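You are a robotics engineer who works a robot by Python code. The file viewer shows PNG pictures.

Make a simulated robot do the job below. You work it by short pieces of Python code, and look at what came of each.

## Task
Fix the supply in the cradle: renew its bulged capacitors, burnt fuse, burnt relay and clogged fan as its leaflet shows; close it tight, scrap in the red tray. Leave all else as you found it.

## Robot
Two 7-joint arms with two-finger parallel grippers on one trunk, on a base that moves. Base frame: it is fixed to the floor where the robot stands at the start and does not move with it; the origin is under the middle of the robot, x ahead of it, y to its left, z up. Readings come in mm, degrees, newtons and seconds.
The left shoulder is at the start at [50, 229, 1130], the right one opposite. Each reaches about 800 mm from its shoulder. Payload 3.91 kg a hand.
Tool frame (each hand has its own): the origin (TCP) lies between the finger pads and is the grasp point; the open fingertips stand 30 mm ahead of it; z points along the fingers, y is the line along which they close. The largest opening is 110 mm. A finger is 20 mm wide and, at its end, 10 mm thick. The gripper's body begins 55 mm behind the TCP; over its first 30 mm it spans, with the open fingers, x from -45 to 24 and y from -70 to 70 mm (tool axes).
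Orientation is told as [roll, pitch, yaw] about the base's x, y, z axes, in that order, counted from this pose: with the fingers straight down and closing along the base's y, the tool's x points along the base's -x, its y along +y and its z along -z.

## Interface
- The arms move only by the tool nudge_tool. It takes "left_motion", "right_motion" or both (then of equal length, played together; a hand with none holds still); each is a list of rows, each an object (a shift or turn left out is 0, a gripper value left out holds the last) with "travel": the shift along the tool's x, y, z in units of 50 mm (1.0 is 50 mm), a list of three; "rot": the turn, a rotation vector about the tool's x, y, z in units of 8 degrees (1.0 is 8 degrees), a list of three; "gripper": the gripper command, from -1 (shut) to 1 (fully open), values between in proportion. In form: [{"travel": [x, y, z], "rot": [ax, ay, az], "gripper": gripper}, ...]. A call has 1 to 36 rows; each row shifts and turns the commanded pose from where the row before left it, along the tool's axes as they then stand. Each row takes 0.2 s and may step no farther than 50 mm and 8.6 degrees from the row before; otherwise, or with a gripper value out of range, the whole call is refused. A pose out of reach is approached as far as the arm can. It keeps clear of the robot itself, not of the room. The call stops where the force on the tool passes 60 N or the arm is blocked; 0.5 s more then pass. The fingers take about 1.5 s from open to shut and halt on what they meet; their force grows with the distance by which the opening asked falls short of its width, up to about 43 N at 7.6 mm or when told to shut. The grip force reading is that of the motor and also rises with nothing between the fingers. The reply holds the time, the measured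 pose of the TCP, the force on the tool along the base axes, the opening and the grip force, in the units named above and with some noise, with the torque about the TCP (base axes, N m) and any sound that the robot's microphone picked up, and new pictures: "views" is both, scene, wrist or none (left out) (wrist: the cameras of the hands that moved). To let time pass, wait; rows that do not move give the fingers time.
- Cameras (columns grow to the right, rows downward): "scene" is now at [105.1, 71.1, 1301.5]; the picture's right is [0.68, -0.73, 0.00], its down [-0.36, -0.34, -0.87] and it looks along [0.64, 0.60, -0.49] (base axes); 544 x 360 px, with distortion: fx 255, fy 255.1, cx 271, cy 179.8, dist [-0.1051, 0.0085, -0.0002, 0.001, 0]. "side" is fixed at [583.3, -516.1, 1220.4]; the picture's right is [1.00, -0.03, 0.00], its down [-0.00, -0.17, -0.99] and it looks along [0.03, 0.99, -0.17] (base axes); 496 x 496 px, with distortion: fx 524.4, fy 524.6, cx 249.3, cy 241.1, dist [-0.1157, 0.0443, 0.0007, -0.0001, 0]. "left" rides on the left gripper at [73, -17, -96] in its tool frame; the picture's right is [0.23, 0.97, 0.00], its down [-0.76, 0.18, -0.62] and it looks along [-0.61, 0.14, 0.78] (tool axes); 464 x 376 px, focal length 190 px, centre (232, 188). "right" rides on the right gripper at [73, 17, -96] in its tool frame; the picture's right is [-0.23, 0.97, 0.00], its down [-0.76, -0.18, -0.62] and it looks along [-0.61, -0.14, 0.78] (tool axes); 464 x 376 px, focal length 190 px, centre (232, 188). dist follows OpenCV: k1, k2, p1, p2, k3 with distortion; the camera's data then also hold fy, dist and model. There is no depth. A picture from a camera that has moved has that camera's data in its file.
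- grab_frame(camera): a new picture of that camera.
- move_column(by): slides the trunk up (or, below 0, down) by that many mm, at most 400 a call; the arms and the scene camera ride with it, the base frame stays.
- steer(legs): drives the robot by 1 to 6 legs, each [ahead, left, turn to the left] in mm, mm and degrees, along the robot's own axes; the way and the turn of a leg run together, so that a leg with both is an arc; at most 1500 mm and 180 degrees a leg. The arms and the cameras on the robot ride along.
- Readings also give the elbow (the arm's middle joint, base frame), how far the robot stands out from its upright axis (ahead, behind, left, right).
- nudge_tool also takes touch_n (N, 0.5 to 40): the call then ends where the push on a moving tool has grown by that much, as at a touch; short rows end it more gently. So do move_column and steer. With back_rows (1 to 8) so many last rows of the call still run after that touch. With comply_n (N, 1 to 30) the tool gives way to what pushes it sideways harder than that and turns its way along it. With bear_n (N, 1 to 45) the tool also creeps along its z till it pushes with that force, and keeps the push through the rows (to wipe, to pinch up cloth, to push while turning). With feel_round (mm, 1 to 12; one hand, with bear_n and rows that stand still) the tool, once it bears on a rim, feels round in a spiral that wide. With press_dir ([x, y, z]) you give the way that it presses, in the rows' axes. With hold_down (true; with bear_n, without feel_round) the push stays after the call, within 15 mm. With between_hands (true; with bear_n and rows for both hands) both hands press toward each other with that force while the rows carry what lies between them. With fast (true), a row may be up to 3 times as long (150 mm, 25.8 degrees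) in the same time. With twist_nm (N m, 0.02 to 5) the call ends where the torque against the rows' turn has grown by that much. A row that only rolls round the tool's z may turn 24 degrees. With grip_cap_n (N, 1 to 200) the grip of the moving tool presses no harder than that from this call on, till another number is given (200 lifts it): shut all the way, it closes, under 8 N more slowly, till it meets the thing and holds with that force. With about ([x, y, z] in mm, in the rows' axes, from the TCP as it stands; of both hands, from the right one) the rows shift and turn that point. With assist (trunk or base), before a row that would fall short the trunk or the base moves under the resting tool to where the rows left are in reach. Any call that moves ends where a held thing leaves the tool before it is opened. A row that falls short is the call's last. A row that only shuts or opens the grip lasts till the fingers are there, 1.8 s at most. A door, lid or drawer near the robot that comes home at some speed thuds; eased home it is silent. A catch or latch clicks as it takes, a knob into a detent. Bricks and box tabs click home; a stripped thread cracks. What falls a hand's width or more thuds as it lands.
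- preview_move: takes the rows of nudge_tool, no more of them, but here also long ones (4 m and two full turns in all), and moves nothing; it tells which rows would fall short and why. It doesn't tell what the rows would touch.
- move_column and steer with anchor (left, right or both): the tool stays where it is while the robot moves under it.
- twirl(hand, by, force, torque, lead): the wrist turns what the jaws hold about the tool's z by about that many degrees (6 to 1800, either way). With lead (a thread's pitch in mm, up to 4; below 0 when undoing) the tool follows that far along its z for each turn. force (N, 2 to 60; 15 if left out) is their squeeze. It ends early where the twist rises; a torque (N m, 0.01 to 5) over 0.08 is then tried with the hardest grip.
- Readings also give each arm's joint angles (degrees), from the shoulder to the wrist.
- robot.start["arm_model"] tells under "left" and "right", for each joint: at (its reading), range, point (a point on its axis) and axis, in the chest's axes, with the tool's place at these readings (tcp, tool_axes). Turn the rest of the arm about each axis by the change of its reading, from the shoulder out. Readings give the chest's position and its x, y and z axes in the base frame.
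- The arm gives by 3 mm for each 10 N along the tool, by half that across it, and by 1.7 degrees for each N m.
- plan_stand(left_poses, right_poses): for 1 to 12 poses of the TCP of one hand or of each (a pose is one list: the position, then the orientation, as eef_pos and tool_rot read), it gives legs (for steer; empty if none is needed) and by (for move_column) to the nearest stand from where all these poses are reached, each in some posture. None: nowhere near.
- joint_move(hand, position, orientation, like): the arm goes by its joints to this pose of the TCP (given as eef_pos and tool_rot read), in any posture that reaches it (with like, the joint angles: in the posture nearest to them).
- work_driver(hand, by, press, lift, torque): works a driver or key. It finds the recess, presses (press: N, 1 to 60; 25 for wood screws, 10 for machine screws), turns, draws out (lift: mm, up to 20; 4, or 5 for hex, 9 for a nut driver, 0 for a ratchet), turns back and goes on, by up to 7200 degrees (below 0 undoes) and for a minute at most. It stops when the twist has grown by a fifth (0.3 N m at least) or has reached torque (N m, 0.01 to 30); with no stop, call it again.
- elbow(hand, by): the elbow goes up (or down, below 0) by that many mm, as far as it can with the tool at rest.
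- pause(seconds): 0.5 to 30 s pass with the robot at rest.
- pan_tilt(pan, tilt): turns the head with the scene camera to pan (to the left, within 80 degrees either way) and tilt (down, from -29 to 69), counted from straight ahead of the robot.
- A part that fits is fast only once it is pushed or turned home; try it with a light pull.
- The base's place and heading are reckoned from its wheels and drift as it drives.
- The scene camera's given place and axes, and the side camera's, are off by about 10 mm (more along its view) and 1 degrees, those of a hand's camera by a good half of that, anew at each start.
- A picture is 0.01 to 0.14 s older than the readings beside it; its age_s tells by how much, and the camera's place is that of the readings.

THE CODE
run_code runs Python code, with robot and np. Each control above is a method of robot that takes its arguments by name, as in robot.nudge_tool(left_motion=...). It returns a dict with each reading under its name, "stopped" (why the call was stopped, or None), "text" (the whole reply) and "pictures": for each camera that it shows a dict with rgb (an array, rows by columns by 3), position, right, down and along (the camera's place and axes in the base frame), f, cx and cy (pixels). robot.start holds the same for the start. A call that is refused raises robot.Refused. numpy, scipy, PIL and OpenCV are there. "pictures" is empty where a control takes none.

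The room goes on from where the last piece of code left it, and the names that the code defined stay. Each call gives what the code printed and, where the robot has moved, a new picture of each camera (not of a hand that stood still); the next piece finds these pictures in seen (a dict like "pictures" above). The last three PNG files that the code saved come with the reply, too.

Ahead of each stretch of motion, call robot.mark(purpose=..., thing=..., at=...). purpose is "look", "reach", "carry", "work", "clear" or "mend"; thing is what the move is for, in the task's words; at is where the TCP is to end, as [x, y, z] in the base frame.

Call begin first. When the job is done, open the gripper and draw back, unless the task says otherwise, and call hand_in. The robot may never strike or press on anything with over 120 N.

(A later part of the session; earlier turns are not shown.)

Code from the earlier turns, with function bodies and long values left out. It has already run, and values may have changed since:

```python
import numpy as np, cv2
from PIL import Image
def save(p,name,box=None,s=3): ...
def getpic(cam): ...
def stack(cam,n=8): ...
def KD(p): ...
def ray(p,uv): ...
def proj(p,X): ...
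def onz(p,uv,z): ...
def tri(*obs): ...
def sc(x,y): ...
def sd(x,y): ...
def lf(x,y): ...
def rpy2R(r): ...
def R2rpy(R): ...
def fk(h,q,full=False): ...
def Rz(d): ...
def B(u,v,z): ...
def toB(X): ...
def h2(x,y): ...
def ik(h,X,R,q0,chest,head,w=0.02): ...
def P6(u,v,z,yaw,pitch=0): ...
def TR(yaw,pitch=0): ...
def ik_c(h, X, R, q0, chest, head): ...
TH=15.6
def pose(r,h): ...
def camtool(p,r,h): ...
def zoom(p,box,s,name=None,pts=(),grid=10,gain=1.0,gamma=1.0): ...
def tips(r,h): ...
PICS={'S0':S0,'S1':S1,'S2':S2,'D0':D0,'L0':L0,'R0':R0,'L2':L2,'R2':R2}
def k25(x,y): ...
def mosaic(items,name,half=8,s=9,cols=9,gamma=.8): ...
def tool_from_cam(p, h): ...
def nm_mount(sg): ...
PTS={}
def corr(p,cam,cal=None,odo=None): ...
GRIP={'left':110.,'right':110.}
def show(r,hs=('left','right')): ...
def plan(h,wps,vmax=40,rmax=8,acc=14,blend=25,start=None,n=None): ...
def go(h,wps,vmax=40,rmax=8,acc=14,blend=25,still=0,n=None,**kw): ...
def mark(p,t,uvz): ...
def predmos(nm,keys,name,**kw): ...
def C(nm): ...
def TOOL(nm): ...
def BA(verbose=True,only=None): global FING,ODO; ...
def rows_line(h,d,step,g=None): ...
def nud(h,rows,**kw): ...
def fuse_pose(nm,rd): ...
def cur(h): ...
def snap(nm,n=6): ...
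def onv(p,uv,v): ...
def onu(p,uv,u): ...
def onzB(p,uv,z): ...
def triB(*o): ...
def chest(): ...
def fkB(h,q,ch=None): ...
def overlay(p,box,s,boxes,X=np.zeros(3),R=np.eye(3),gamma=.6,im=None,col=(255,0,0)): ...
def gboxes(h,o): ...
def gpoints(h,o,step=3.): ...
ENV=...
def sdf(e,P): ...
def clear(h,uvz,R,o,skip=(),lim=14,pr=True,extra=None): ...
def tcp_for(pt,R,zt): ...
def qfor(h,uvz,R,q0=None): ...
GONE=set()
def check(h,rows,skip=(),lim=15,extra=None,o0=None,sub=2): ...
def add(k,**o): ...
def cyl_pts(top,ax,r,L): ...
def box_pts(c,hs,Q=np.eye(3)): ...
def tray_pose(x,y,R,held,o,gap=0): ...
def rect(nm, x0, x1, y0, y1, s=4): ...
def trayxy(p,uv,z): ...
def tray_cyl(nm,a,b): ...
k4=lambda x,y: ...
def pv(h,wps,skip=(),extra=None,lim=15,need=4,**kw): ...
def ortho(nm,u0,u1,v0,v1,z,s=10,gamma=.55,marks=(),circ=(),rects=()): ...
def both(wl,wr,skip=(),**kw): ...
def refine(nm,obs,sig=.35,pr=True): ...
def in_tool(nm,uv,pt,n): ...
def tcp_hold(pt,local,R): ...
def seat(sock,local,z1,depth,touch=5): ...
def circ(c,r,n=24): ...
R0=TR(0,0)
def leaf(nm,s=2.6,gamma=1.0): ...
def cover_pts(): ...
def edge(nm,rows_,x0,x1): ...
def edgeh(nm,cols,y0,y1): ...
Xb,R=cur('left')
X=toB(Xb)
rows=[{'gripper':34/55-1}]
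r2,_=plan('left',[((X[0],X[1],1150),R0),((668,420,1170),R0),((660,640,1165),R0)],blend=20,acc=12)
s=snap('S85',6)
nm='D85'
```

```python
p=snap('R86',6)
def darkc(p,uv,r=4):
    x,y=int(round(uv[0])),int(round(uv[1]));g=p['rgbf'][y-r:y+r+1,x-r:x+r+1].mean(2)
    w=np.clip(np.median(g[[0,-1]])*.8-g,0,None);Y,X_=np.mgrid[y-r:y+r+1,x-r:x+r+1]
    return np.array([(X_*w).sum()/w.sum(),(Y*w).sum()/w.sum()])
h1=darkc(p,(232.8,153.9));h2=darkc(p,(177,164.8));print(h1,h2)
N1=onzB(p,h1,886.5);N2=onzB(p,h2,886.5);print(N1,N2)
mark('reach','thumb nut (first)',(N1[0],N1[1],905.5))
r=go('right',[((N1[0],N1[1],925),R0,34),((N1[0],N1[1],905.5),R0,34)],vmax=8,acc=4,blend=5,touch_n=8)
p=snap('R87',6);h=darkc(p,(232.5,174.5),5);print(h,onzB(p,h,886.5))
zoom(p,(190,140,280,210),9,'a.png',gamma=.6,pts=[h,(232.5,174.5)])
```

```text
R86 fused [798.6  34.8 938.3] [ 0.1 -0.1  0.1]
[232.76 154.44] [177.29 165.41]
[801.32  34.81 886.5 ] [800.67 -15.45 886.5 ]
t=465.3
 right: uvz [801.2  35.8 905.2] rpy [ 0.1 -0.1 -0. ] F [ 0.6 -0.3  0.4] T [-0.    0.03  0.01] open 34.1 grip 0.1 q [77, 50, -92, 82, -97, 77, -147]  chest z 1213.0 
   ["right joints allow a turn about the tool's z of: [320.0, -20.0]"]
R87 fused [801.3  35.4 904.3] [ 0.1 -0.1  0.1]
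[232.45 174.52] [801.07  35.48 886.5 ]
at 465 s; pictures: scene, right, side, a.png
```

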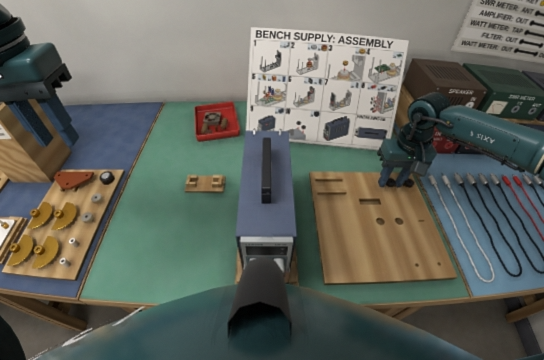

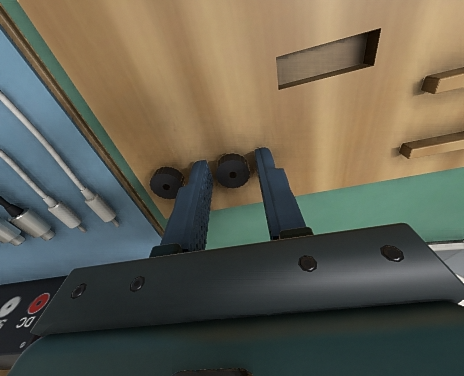

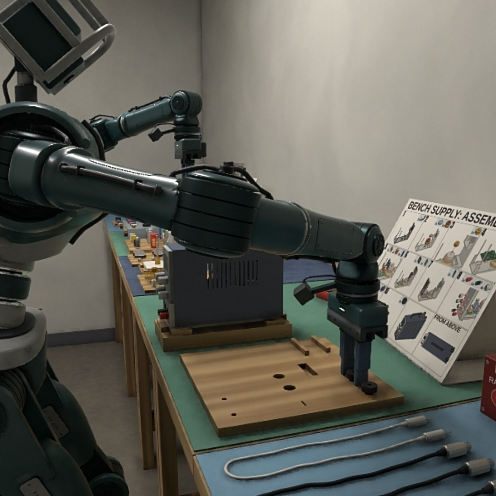

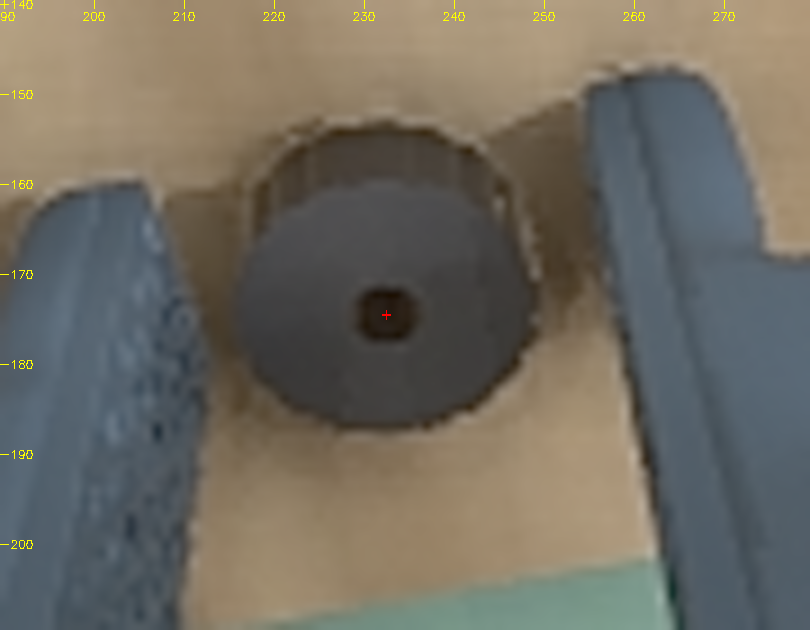

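```python
r=nud('right',[{'gripper':-1},{}]);GRIP['right']=0
p=snap('R88',4);h=darkc(p,(232.5,174.5),5);print(h)
GONE.add('nut1')
X=toB(cur('right')[0]);NZ=X[2]-873.0;print('nut bottom at tool z',NZ)
HELD=np.array([(12*np.cos(a),12*np.sin(a),z) for a in np.linspace(0,6.28,12) for z in (NZ-13.6,NZ)])
wps=[((X[0],X[1],950),R0),((790,170,1105),R0),((776,280,1122),R0),((776,319.8,1118),R0),((776,319.8,1101),R0)]
ok=pv('right',wps,extra=HELD,skip=('board',),blend=18,acc=12,lim=25)
if ok and 21.5<r['right_opening']<24.5:
    mark('carry','thumb nut (first)',(776,319.8,1086))
    r=go('right',wps,blend=18,acc=12)
    p=snap('R89',6);s=snap('S89',6);d=snap('D89',6)
    zoom(p,(180,120,300,220),8,'a.png',gamma=.6,pts=list(proj(p,np.array([B(776,319.8,1061),B(776,319.8,1050.6),B(775.7,368,1061),B(775.7,368,1050.6)]))))
    zoom(s,(245,95,305,145),14,'b.png',gamma=.7,grid=5)
    zoom(d,(255,205,300,255),16,'c.png',gamma=.7,grid=5)
```

```text
t=466.0
 right: uvz [801.3  35.8 905. ] rpy [ 0.1 -0.1 -0. ] F [ 0.5  0.5 -0.1] T [-0.01 -0.01  0.02] open 22.6 grip 42.8 q [77, 50, -92, 82, -97, 77, -147]  chest z 1213.0 
   ["right joints allow a turn about the tool's z of: [320.0, -20.0]"]
R88 fused [801.3  35.4 904.1] [ 0.1 -0.1  0.1]
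[232.38 174.67]
nut bottom at tool z 31.13379964855369
13 rows: every row is in reach
clearance {'studR': (11.2, 'held', 12), 'nut2': (16.1, 'tip', 0), 'coverOn': (18.9, 'held', 12), 'flange': (21.9, 'held', 12), 'rear': (22.9, 'held', 12), 'studL': (24.9, 'tip', 12)}
t=469.1
 right: uvz [ 778.1  320.  1102.9] rpy [0.1 0.3 0. ] F [ 0.2 -0.9 -0.7] T [-0.02 -0.03 -0.02] open 22.6 grip 43.2 q [96, 14, -84, 80, -86, 98, -114]  chest z 1216.0 
   ["right joints allow a turn about the tool's z of: [290.0, -50.0]"]
R89 fused [ 778.1  320.  1102.5] [0.  0.3 0. ]
at 469 s; pictures: scene, right, side, a.png, b.png, c.png
```

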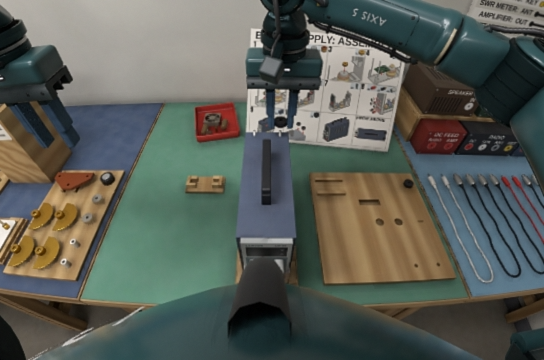

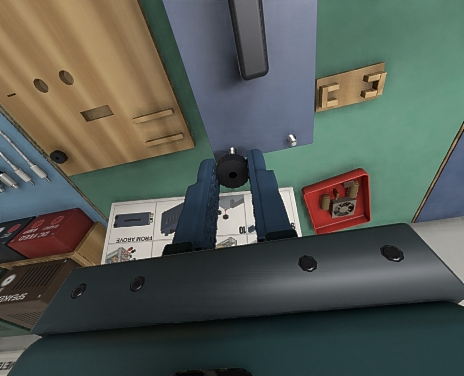

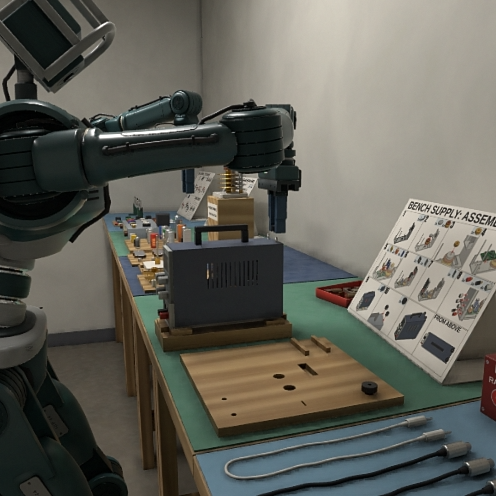

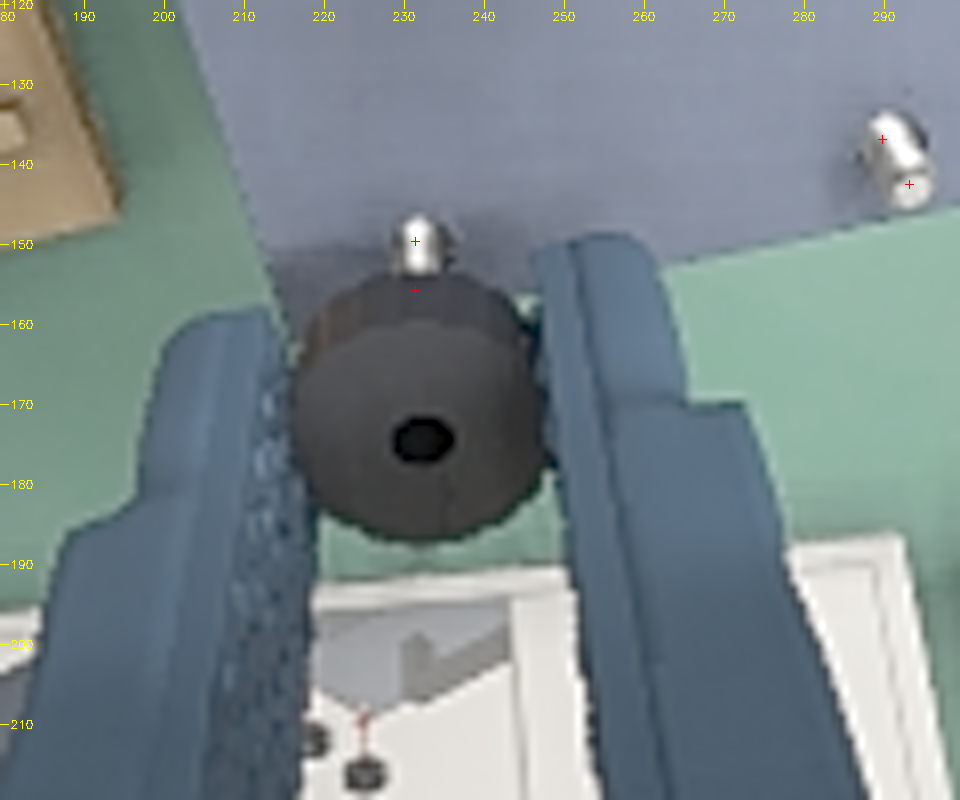

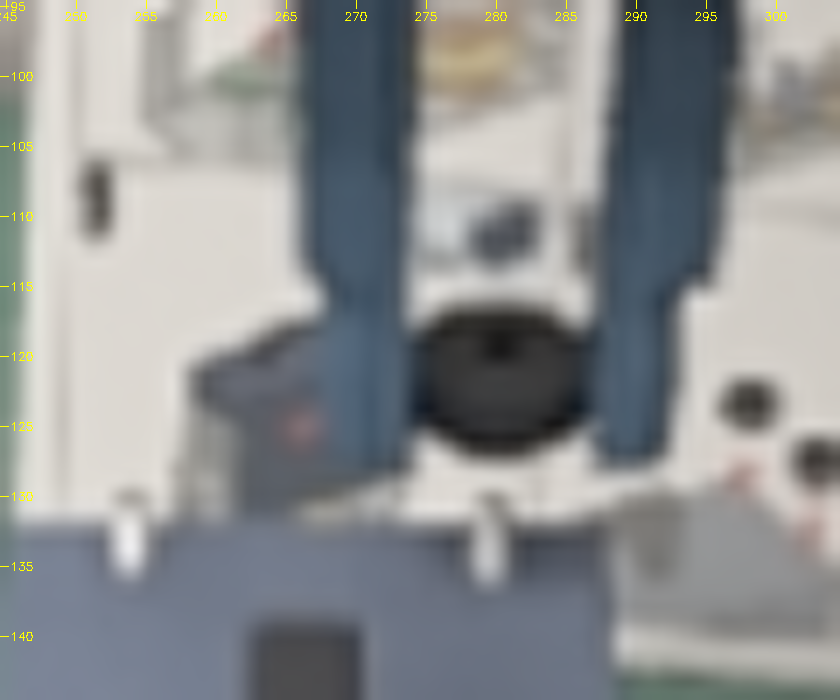

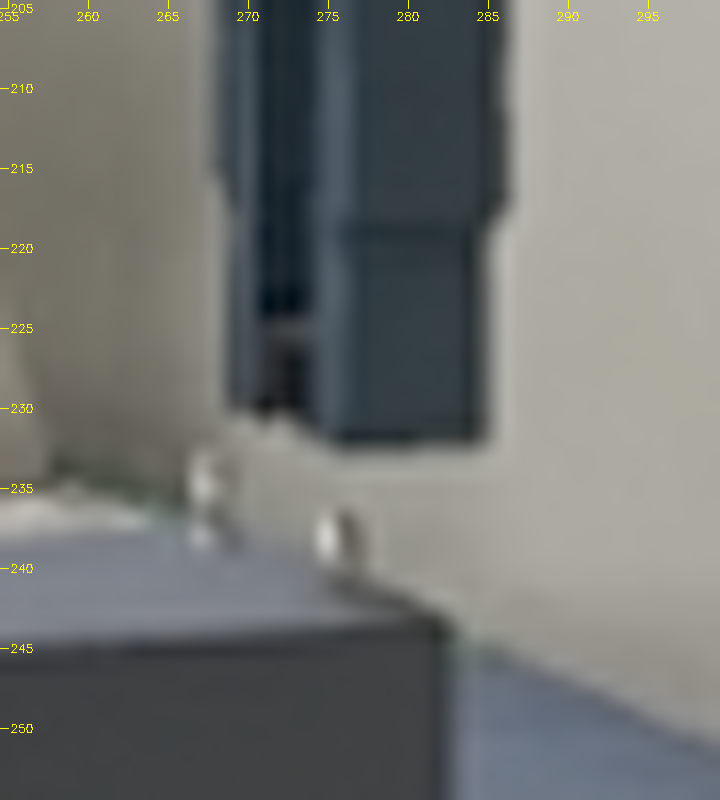

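```python
NL=in_tool('R89',(232.4,174.6),np.array([0,0,18.]),np.array([0,0,1.]));print('nut axis in tool',NL)
SR=onzB(p,(231.8,149.6),1050.6);SL=onzB(p,(293.3,142.8),1061);print(SR,SL)
st=np.array([776.1,320.0])
tg=tcp_hold((st[0],st[1],1065),np.array([NL[0],NL[1],31.1]),R0);print(tg)
mark('work','thumb nut (first)',(tg[0],tg[1],1085))
rows,_=plan('right',[(tg,R0)],vmax=2.5,acc=1.5)
r=nud('right',rows+[{}])
p=snap('R90',6)
print(onzB(p,(293.3,142.8),1061),proj(p,np.array([B(776,319.8,1050.6),B(775.7,368,1061),B(775.7,368,1050.6)])).round(1))
zoom(p,(180,120,310,220),8,'a.png',gamma=.6,pts=list(proj(p,np.array([B(776,319.8,1061),B(776,319.8,1050.6),B(775.7,368,1061),B(775.7,368,1050.6)]))))
```

```text
nut axis in tool [ 0.09  0.01 18.  ]
[ 775.95  320.16 1050.6 ] [ 775.93  368.07 1061.  ]
[ 776.19  319.99 1096.1 ]
t=470.3
 right: uvz [ 775.2  320.3 1094.6] rpy [ 0.  -0.2 -0. ] F [ 0.1 -0.1  0.7] T [0.02 0.01 0.  ] open 22.6 grip 43.4 q [95, 15, -84, 82, -86, 98, -113]  chest z 1216.0 
   ["right joints allow a turn about the tool's z of: [290.0, -50.0]"]
R90 fused [ 774.7  319.7 1094.6] [ 0.  -0.2  0.1]
[ 768.42  365.84 1061.  ] [[232.7 157.5]
 [296.6 151.1]
 [293.  144.7]]
at 470 s; pictures: scene, right, side, a.png
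```

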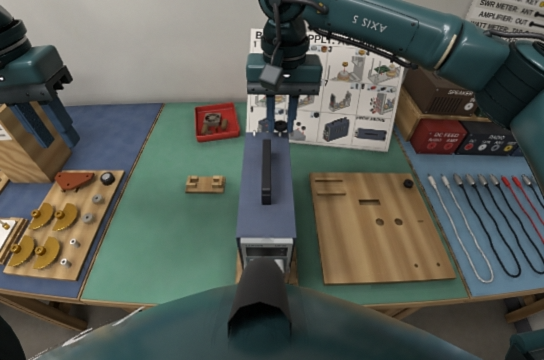

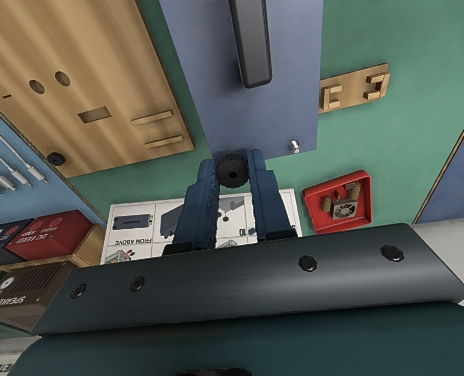

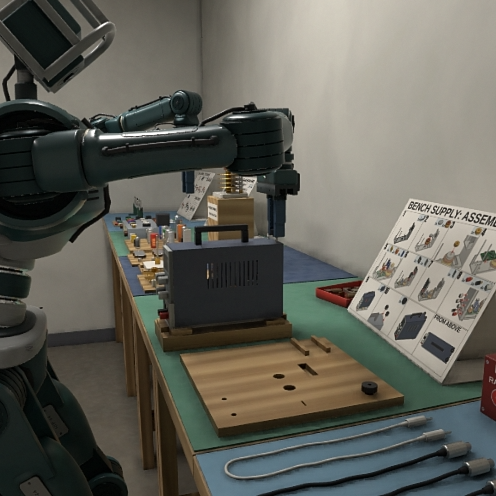

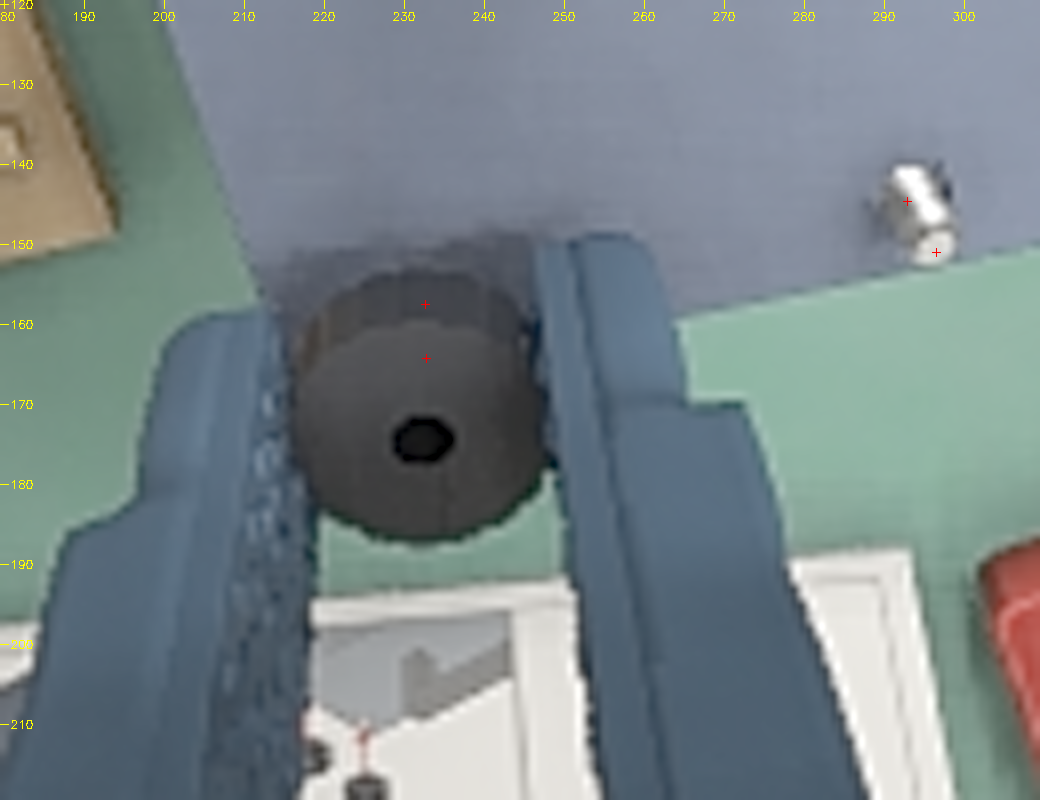

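```python
p=refine('R90',{(775.93,368.07,1061):(296.3,150.1)})
X,R=cur('right');nb=toB(X+R@np.array([NL[0],NL[1],31.1]));print(nb)
dd=np.array([776.1-nb[0],320.05-nb[1],0]);print(dd)
r=nud('right',rows_line('right',dd,1)+rows_line('right',(0,0,-14),1.0),touch_n=4)
p=snap('R91',6);d=snap('D91',6);s=snap('S91',6)
zoom(p,(180,120,310,220),8,'a.png',gamma=.6,pts=list(proj(p,np.array([B(776,319.8,1061),B(776,319.8,1050.6),B(775.9,368,1061),B(775.9,368,1050.6)]))))
zoom(s,(245,105,305,145),14,'b.png',gamma=.7,grid=5)
```

```text
R90 refined [ 775.39  319.77 1095.01] [ 0.01 -0.25  0.08] res [0.1 0.2]
[ 775.44  319.79 1063.91]
[0.66 0.26 0.  ]
t=473.6 STOPPED: stopped in row 14 (right hand): the force on the tool changed by as much as was asked; the commanded pose now lies on the row's line, as far along as the tool got
 right: uvz [ 776.   320.2 1086.1] rpy [ 0.  -0.2 -0. ] F [-0.2 -0.3  0.6] T [0.01 0.06 0.02] open 22.6 grip 43.2 q [94, 15, -85, 82, -87, 97, -113]  chest z 1215.9 
   ["right joints allow a turn about the tool's z of: [280.0, -50.0]", "stopped in row 14 (right hand): the force on the tool changed by as much as was asked; the commanded pose now lies on the row's line, as far along as the tool got"]
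R91 fused [ 776.   320.3 1085.5] [-0.  -0.2  0. ]
at 474 s; pictures: scene, right, side, a.png, b.png
```

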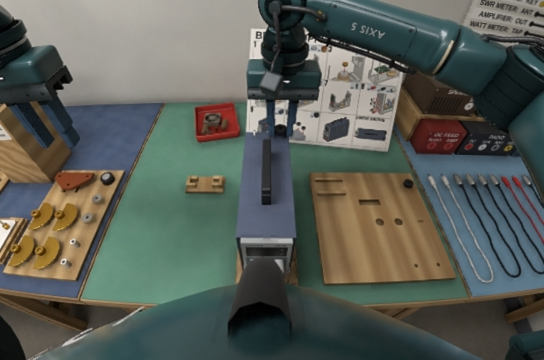

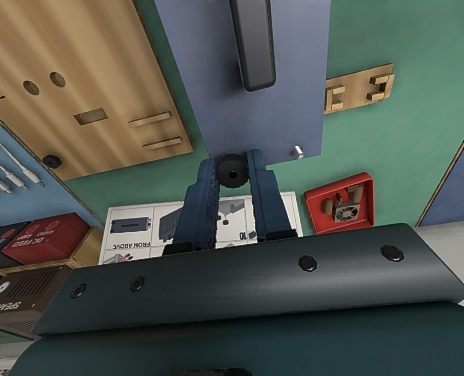

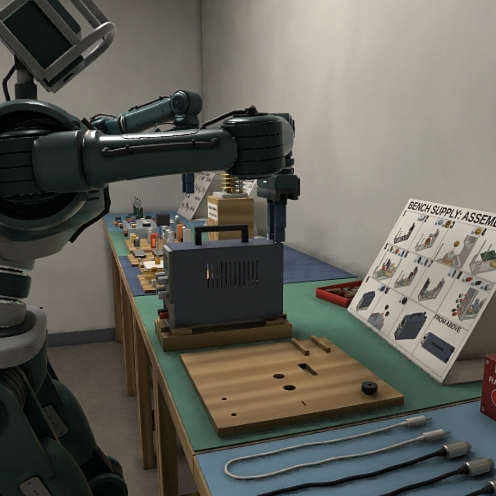

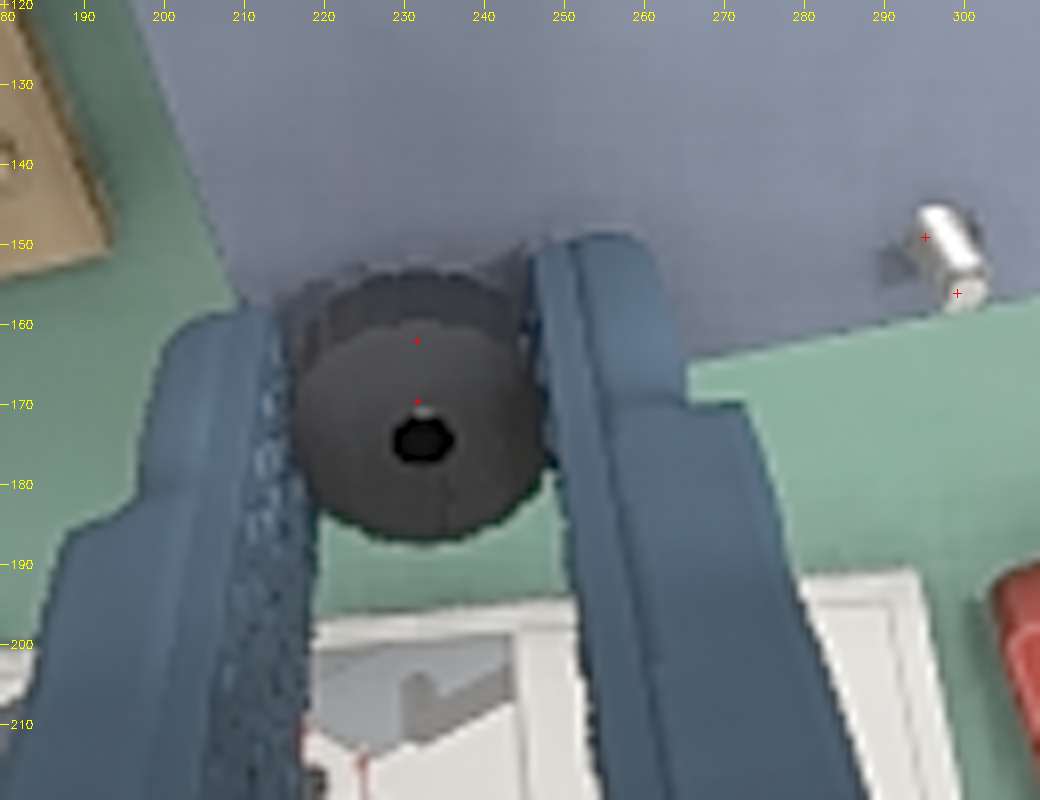

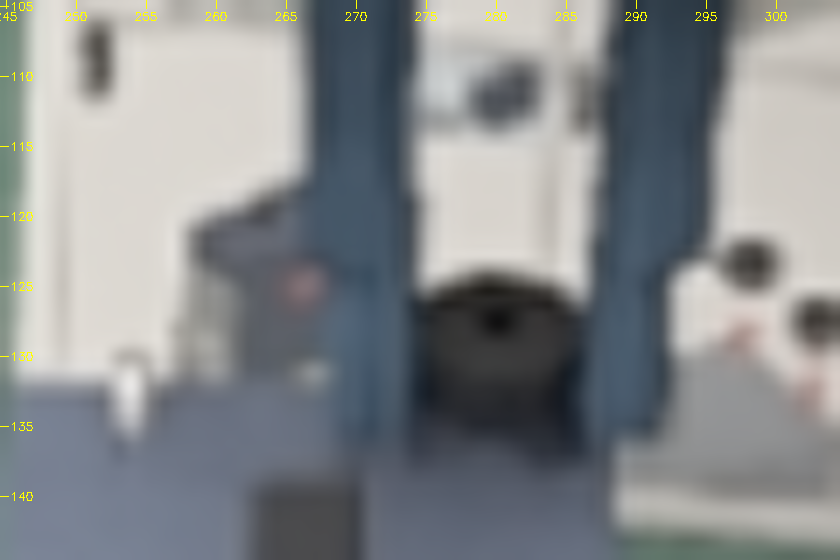

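```python
mark('work','thumb nut (first)',(776,320,1082.5))
r=robot.twirl(hand='right',by=1800,force=20,torque=0.5,lead=0.7)
show(r,('right',));print(r['text'])
p=snap('R92',4);d=snap('D92',6);s=snap('S92',6)
zoom(p,(170,120,300,220),7,'a.png',gamma=.6)
zoom(s,(245,105,305,145),14,'b.png',gamma=.7,grid=5)
```

```text
t=540.1
 right: uvz [ 775.2  319.7 1083.8] rpy [ 0.6  0.4 98.8] F [-0.  -0.4  0.1] T [ 0.01  0.03 -0.04] open 36.3 grip 0.0 q [93, 14, -84, 81, -88, 98, 148]  chest z 1216.0 
   ['fingers rolled: 1340.0', 'strokes: 8']
time: 540.1
left_eef_pos: [463.8, 795.8, 1162.6]
left_tool_rot: [0.0, -0.2, 15.7]
left_force: [-0.3, 0.3, -0.8]
left_mean force: [0.05, 0.13, 0.05]
left_torque: [-0.01, -0.01, 0.0]
left_opening: 33.4
left_finger_force: 0.0
left_joint angles: [121.4, 67.5, -99.9, 116.0, 109.2, -102.0, 49.6]
left_elbow: [208.0, 944.2, 1285.0]
right_eef_pos: [660.7, 516.4, 1083.8]
right_tool_rot: [0.6, 0.4, 114.4]
right_force: [0.1, -0.4, 0.1]
right_mean force: [0.1, 0.15, -0.19]
right_torque: [0.0, 0.03, -0.04]
right_opening: 36.3
right_finger_force: 0.0
right_joint angles: [92.9, 14.4, -83.5, 80.8, -87.9, 98.3, 147.8]
right_elbow: [602.0, 228.0, 1234.7]
trunk travel left (down, up): [-436.0, 67.0]
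robot x, y, heading: [183.5, 407.9, 15.6]
stands out: [549.0, 295.0, 573.0, 349.0]
chest position: [184.1, 408.1, 1216.0]
chest axes: [[0.9636, 0.2675, 0.0], [-0.2675, 0.9636, 0.0], [0.0, 0.0, 1.0]]
head pan, tilt: [0.0, 50.1]
fingers rolled: 1340.0
strokes: 8
R92 fused [ 775.   320.1 1083.3] [ 0.7  0.4 98.9]
at 540 s; pictures: scene, right, side, a.png, b.png
```

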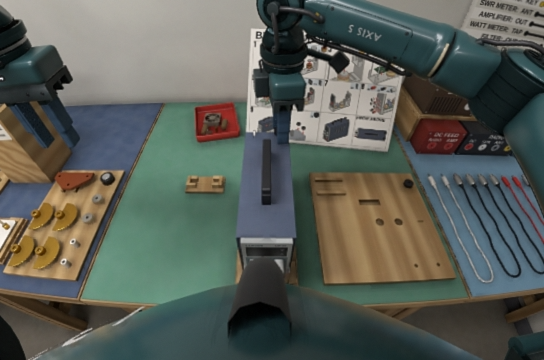

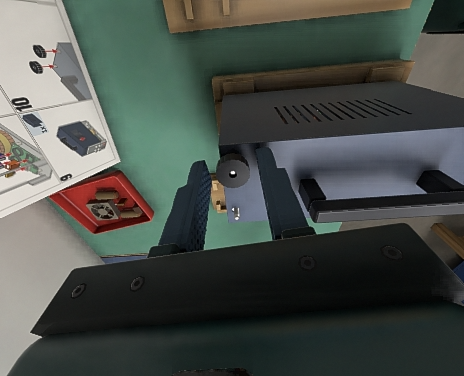

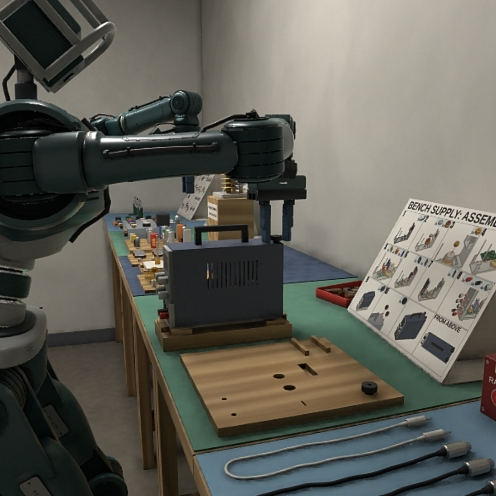

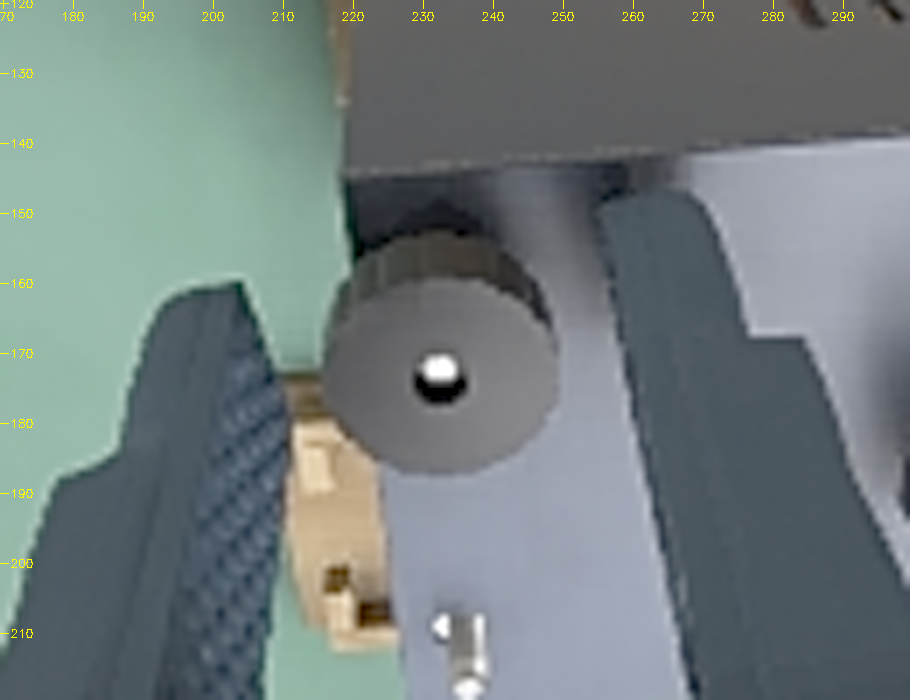

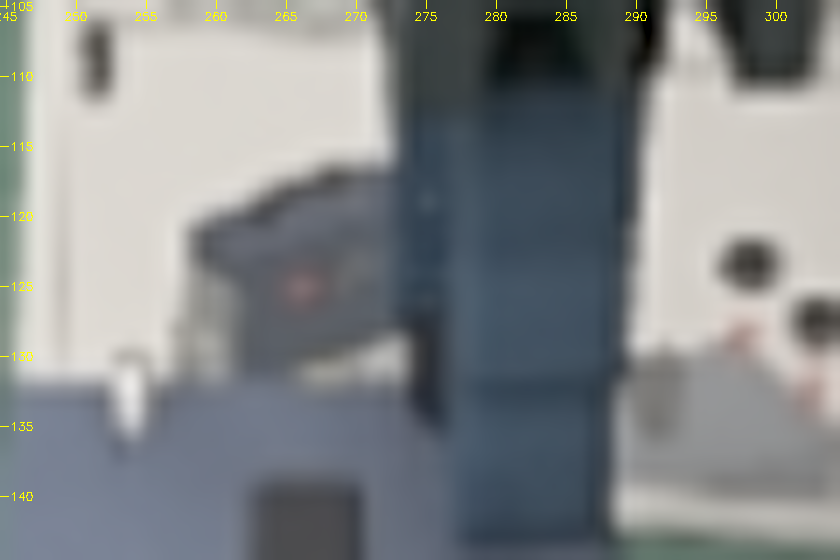

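```python
r=robot.twirl(hand='right',by=900,force=20,torque=0.5,lead=0.7)
show(r,('right',));print('\n'.join(r['text'].split('\n')[-6:]))
p=snap('R93',4);d=snap('D93',6);s=snap('S93',6)
zoom(p,(170,120,300,220),7,'a.png',gamma=.6)
zoom(d,(255,215,300,255),16,'c.png',gamma=.7,grid=5)
```

```text
t=565.5 STOPPED: it turns too hard, or the strokes slip, at about 0.29 N m
 right: uvz [ 775.2  319.4 1084. ] rpy [  0.6   0.4 107.5] F [ 0.5 -0.4 -0.1] T [-0.01  0.04  0.04] open 36.8 grip 0.1 q [93, 15, -83, 81, -88, 98, 139]  chest z 1216.0 
   ['fingers rolled: 141.0', 'strokes: 3', 'stopped: it turns too hard, or the strokes slip, at about 0.29 N m']
chest position: [184.1, 408.1, 1216.0]
chest axes: [[0.9636, 0.2675, 0.0], [-0.2675, 0.9636, 0.0], [0.0, 0.0, 1.0]]
head pan, tilt: [0.0, 50.1]
fingers rolled: 141.0
strokes: 3
stopped: it turns too hard, or the strokes slip, at about 0.29 N m
R93 fused [ 774.9  320.  1083.3] [  0.6   0.3 107.6]
at 566 s; pictures: scene, right, side, a.png, c.png
```

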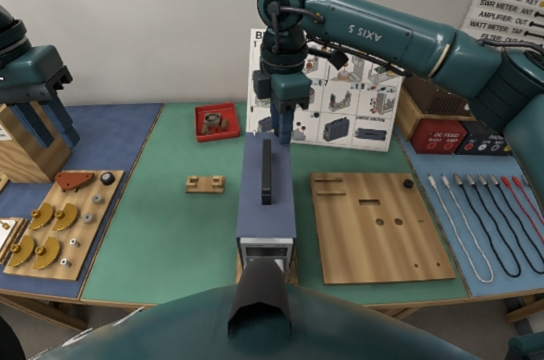

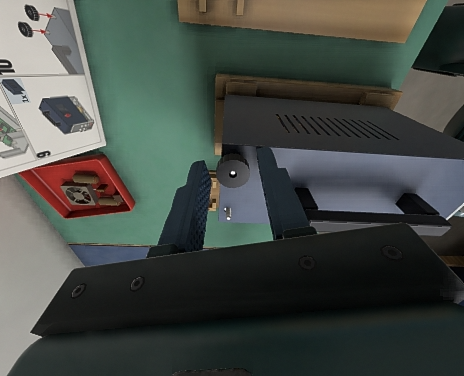

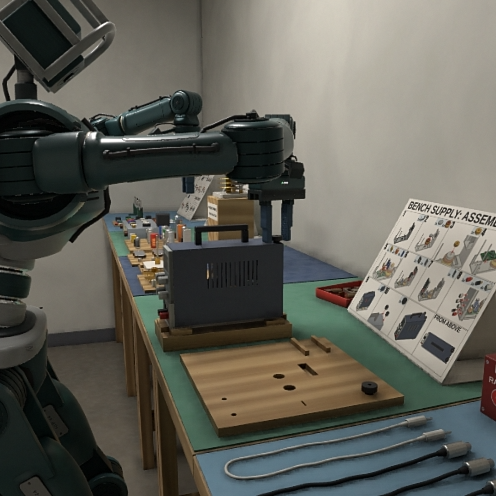

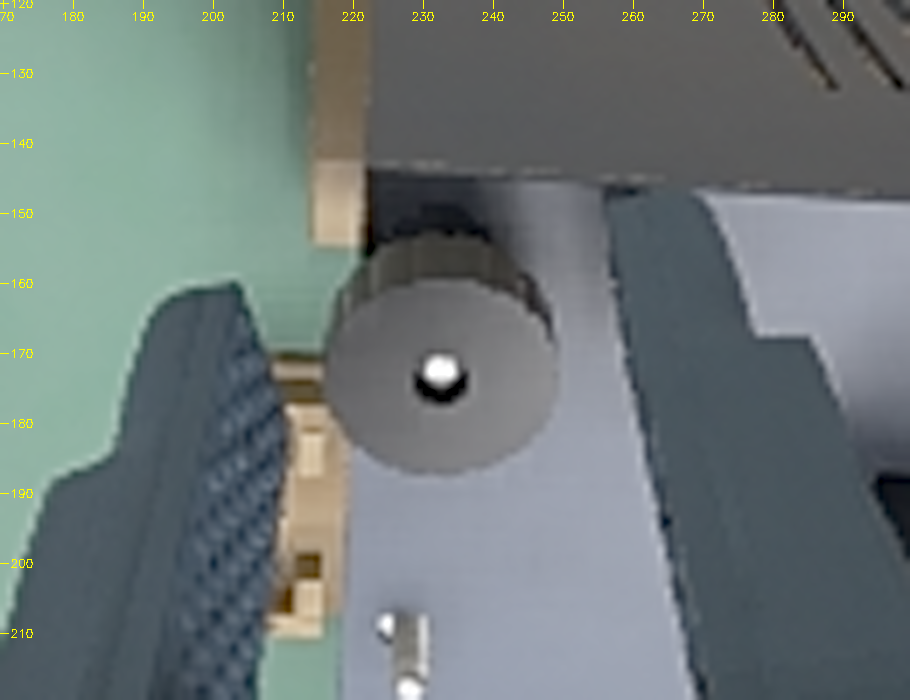

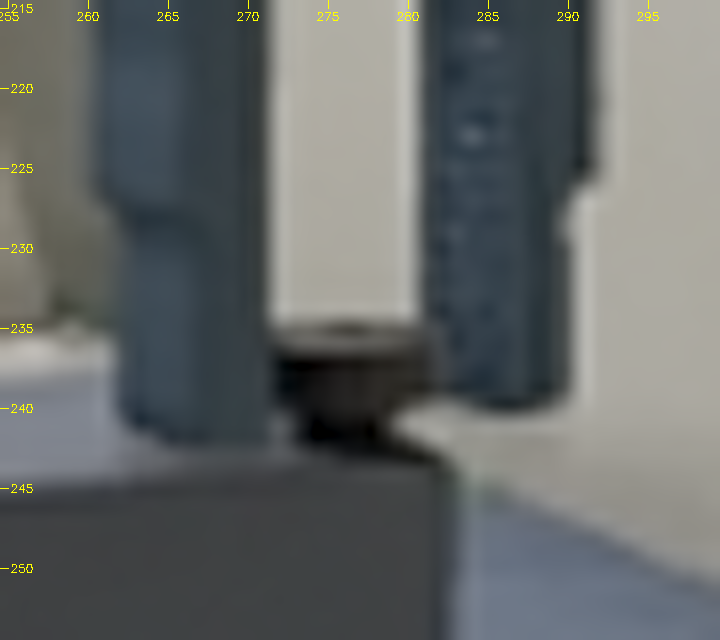

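```python
tiles=[]
for nm in ('R4','R5','R6','R7','R8','R9','R10','R92','R93'):
    q=C(nm);X,R=TOOL(nm)
    for key in ('scrR','scrL'):
        c=proj(q,PTS[key][None])[0]
        if abs(c[0]-232)<15 and abs(c[1]-170)<30:
            x,y=int(round(c[0])),int(round(c[1]))
            im=zoom(q,(x-20,y-24,x+20,y+16),9,None,gamma=.6,grid=0,pts=[c]).copy()
            cv2.putText(im,f'{nm} {key} z{toB(X)[2]:.1f} y{R2rpy(Rz(-TH)@R)[2]:.0f}',(5,15),0,.5,(255,255,0),1);tiles.append(im)
while len(tiles)%4: tiles.append(np.zeros_like(tiles[0]))
Image.fromarray(np.vstack([np.hstack(tiles[i:i+4]) for i in range(0,len(tiles),4)])).save('a.png')
Image.fromarray(np.hstack([zoom(C(n),(260,222,292,250),14,None,gamma=.7,grid=5) for n in ('D0','D3','D92','D93')])).save('b.png')
```

```text
at 566 s; pictures: a.png, b.png
```

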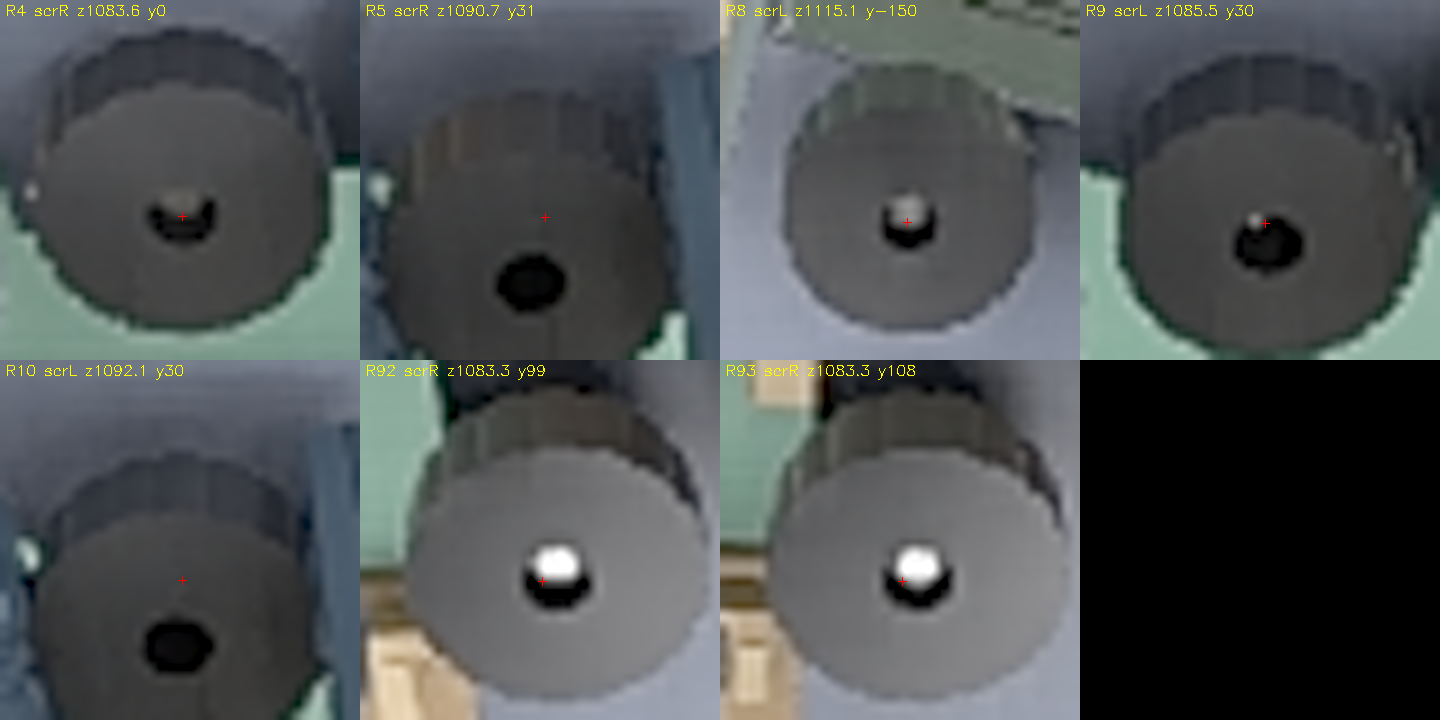

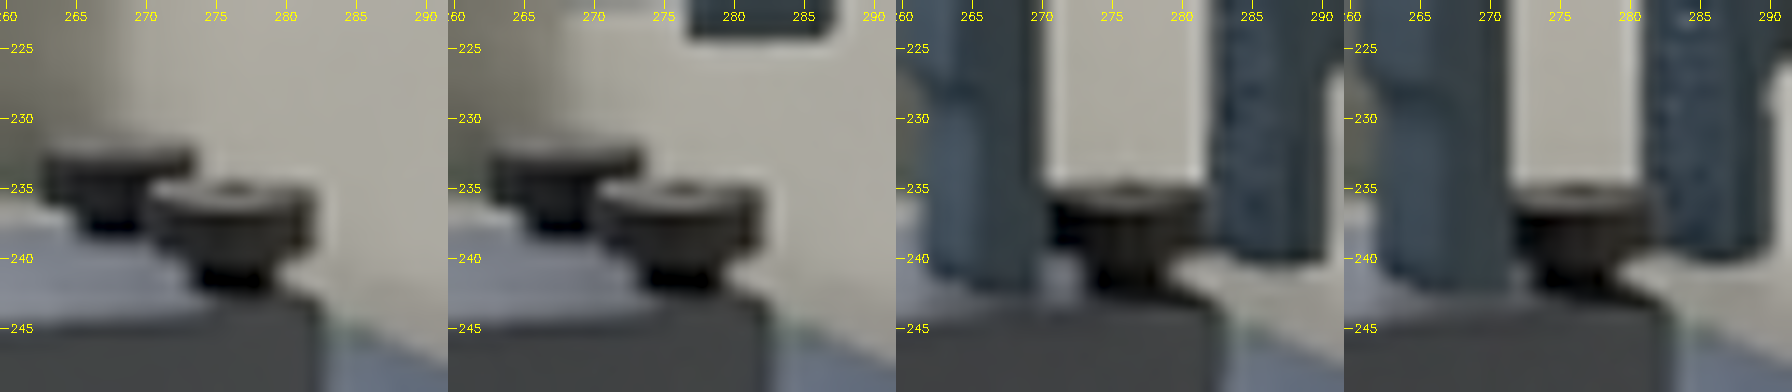

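```python
print([ (j.get('range')) for j in robot.start['arm_model']['right']['joints']] if 'joints' in robot.start['arm_model']['right'] else robot.start['arm_model']['right'])
rows=[{'gripper':-1},{}]+[{'rot':[0,0,0.5]} for _ in range(6)]
print(robot.preview_move(right_motion=rows)['text'])
```

```text
{'at': [109.97, 5.81, -69.94, 76.26, -74.26, 115.16, -102.44], 'range': [[-66.0, 170.0], [-23.0, 147.0], [-147.0, 147.0], [2.0, 144.0], [-164.0, 164.0], [-115.0, 115.0], [-172.0, 172.0]], 'point': [[50.0, -164.6, 0.0], [50.0, -229.0, 0.0], [137.0, -238.4, 31.6], [339.3, -241.7, 112.4], [376.3, -163.3, 158.2], [416.1, 17.0, 245.0], [416.1, 17.0, 190.0]], 'axis': [[0.0, -1.0, 0.0], [0.3416, 0.0, -0.9399], [0.935, -0.1013, 0.3398], [-0.3535, -0.3412, 0.871], [0.1951, 0.8837, 0.4254], [-0.9765, 0.2157, -0.0003], [0.0003, 0.0001, -1.0]], 'slides': [False, False, False, False, False, False, False], 'tcp': [416.2, 17.0, 55.0], 'tool_axes': [[-1.0, 0.0003, -0.0003], [0.0003, 1.0, 0.0001], [0.0003, 0.0001, -1.0]]}
every row is in reach
at 566 s; pictures: scene, side
```

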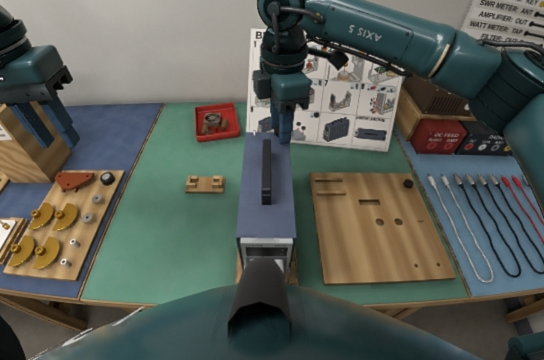

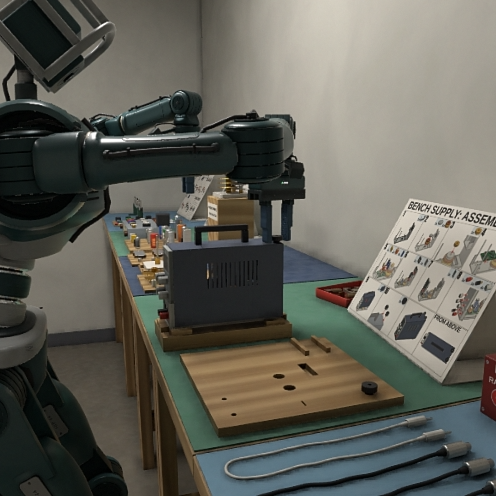

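```python
mark('work','thumb nut (first)',(775.5,320,1083.3))
r=nud('right',[{'gripper':-1},{}]);GRIP['right']=0
pa=snap('R94',6)
r=nud('right',[{'rot':[0,0,0.375]} for _ in range(8)],twist_nm=0.45)
print(r['right_torque'],r['stopped'])
pb=snap('R95',6)
Image.fromarray(np.hstack([zoom(q,(210,145,255,192),18,None,gamma=.5,grid=5) for q in (pa,pb)])).save('a.png')
```

```text
t=566.5
 right: uvz [ 775.2  319.4 1084. ] rpy [  0.6   0.4 107.5] F [ 0.  -0.6 -0.4] T [ 0.03 -0.03  0.01] open 21.9 grip 43.1 q [93, 15, -83, 81, -88, 98, 139]  chest z 1216.0 
   ["right joints allow a turn about the tool's z of: [30.0, -310.0]"]
R94 fused [ 774.9  320.  1083.4] [  0.6   0.3 107.6]
t=568.9
 right: uvz [ 775.1  319.3 1084. ] rpy [ 0.5  0.4 84.1] F [ 0.7 -0.2  0. ] T [-0.03 -0.06  0.19] open 21.9 grip 43.5 q [93, 15, -83, 81, -88, 98, 163]  chest z 1216.0 
   ["right joints allow a turn about the tool's z of: [10.0, -330.0]"]
[-0.01, -0.06, 0.19] None
R95 fused [ 775.2  319.4 1083.8] [ 0.5  0.3 84.2]
at 569 s; pictures: scene, right, side, a.png
```

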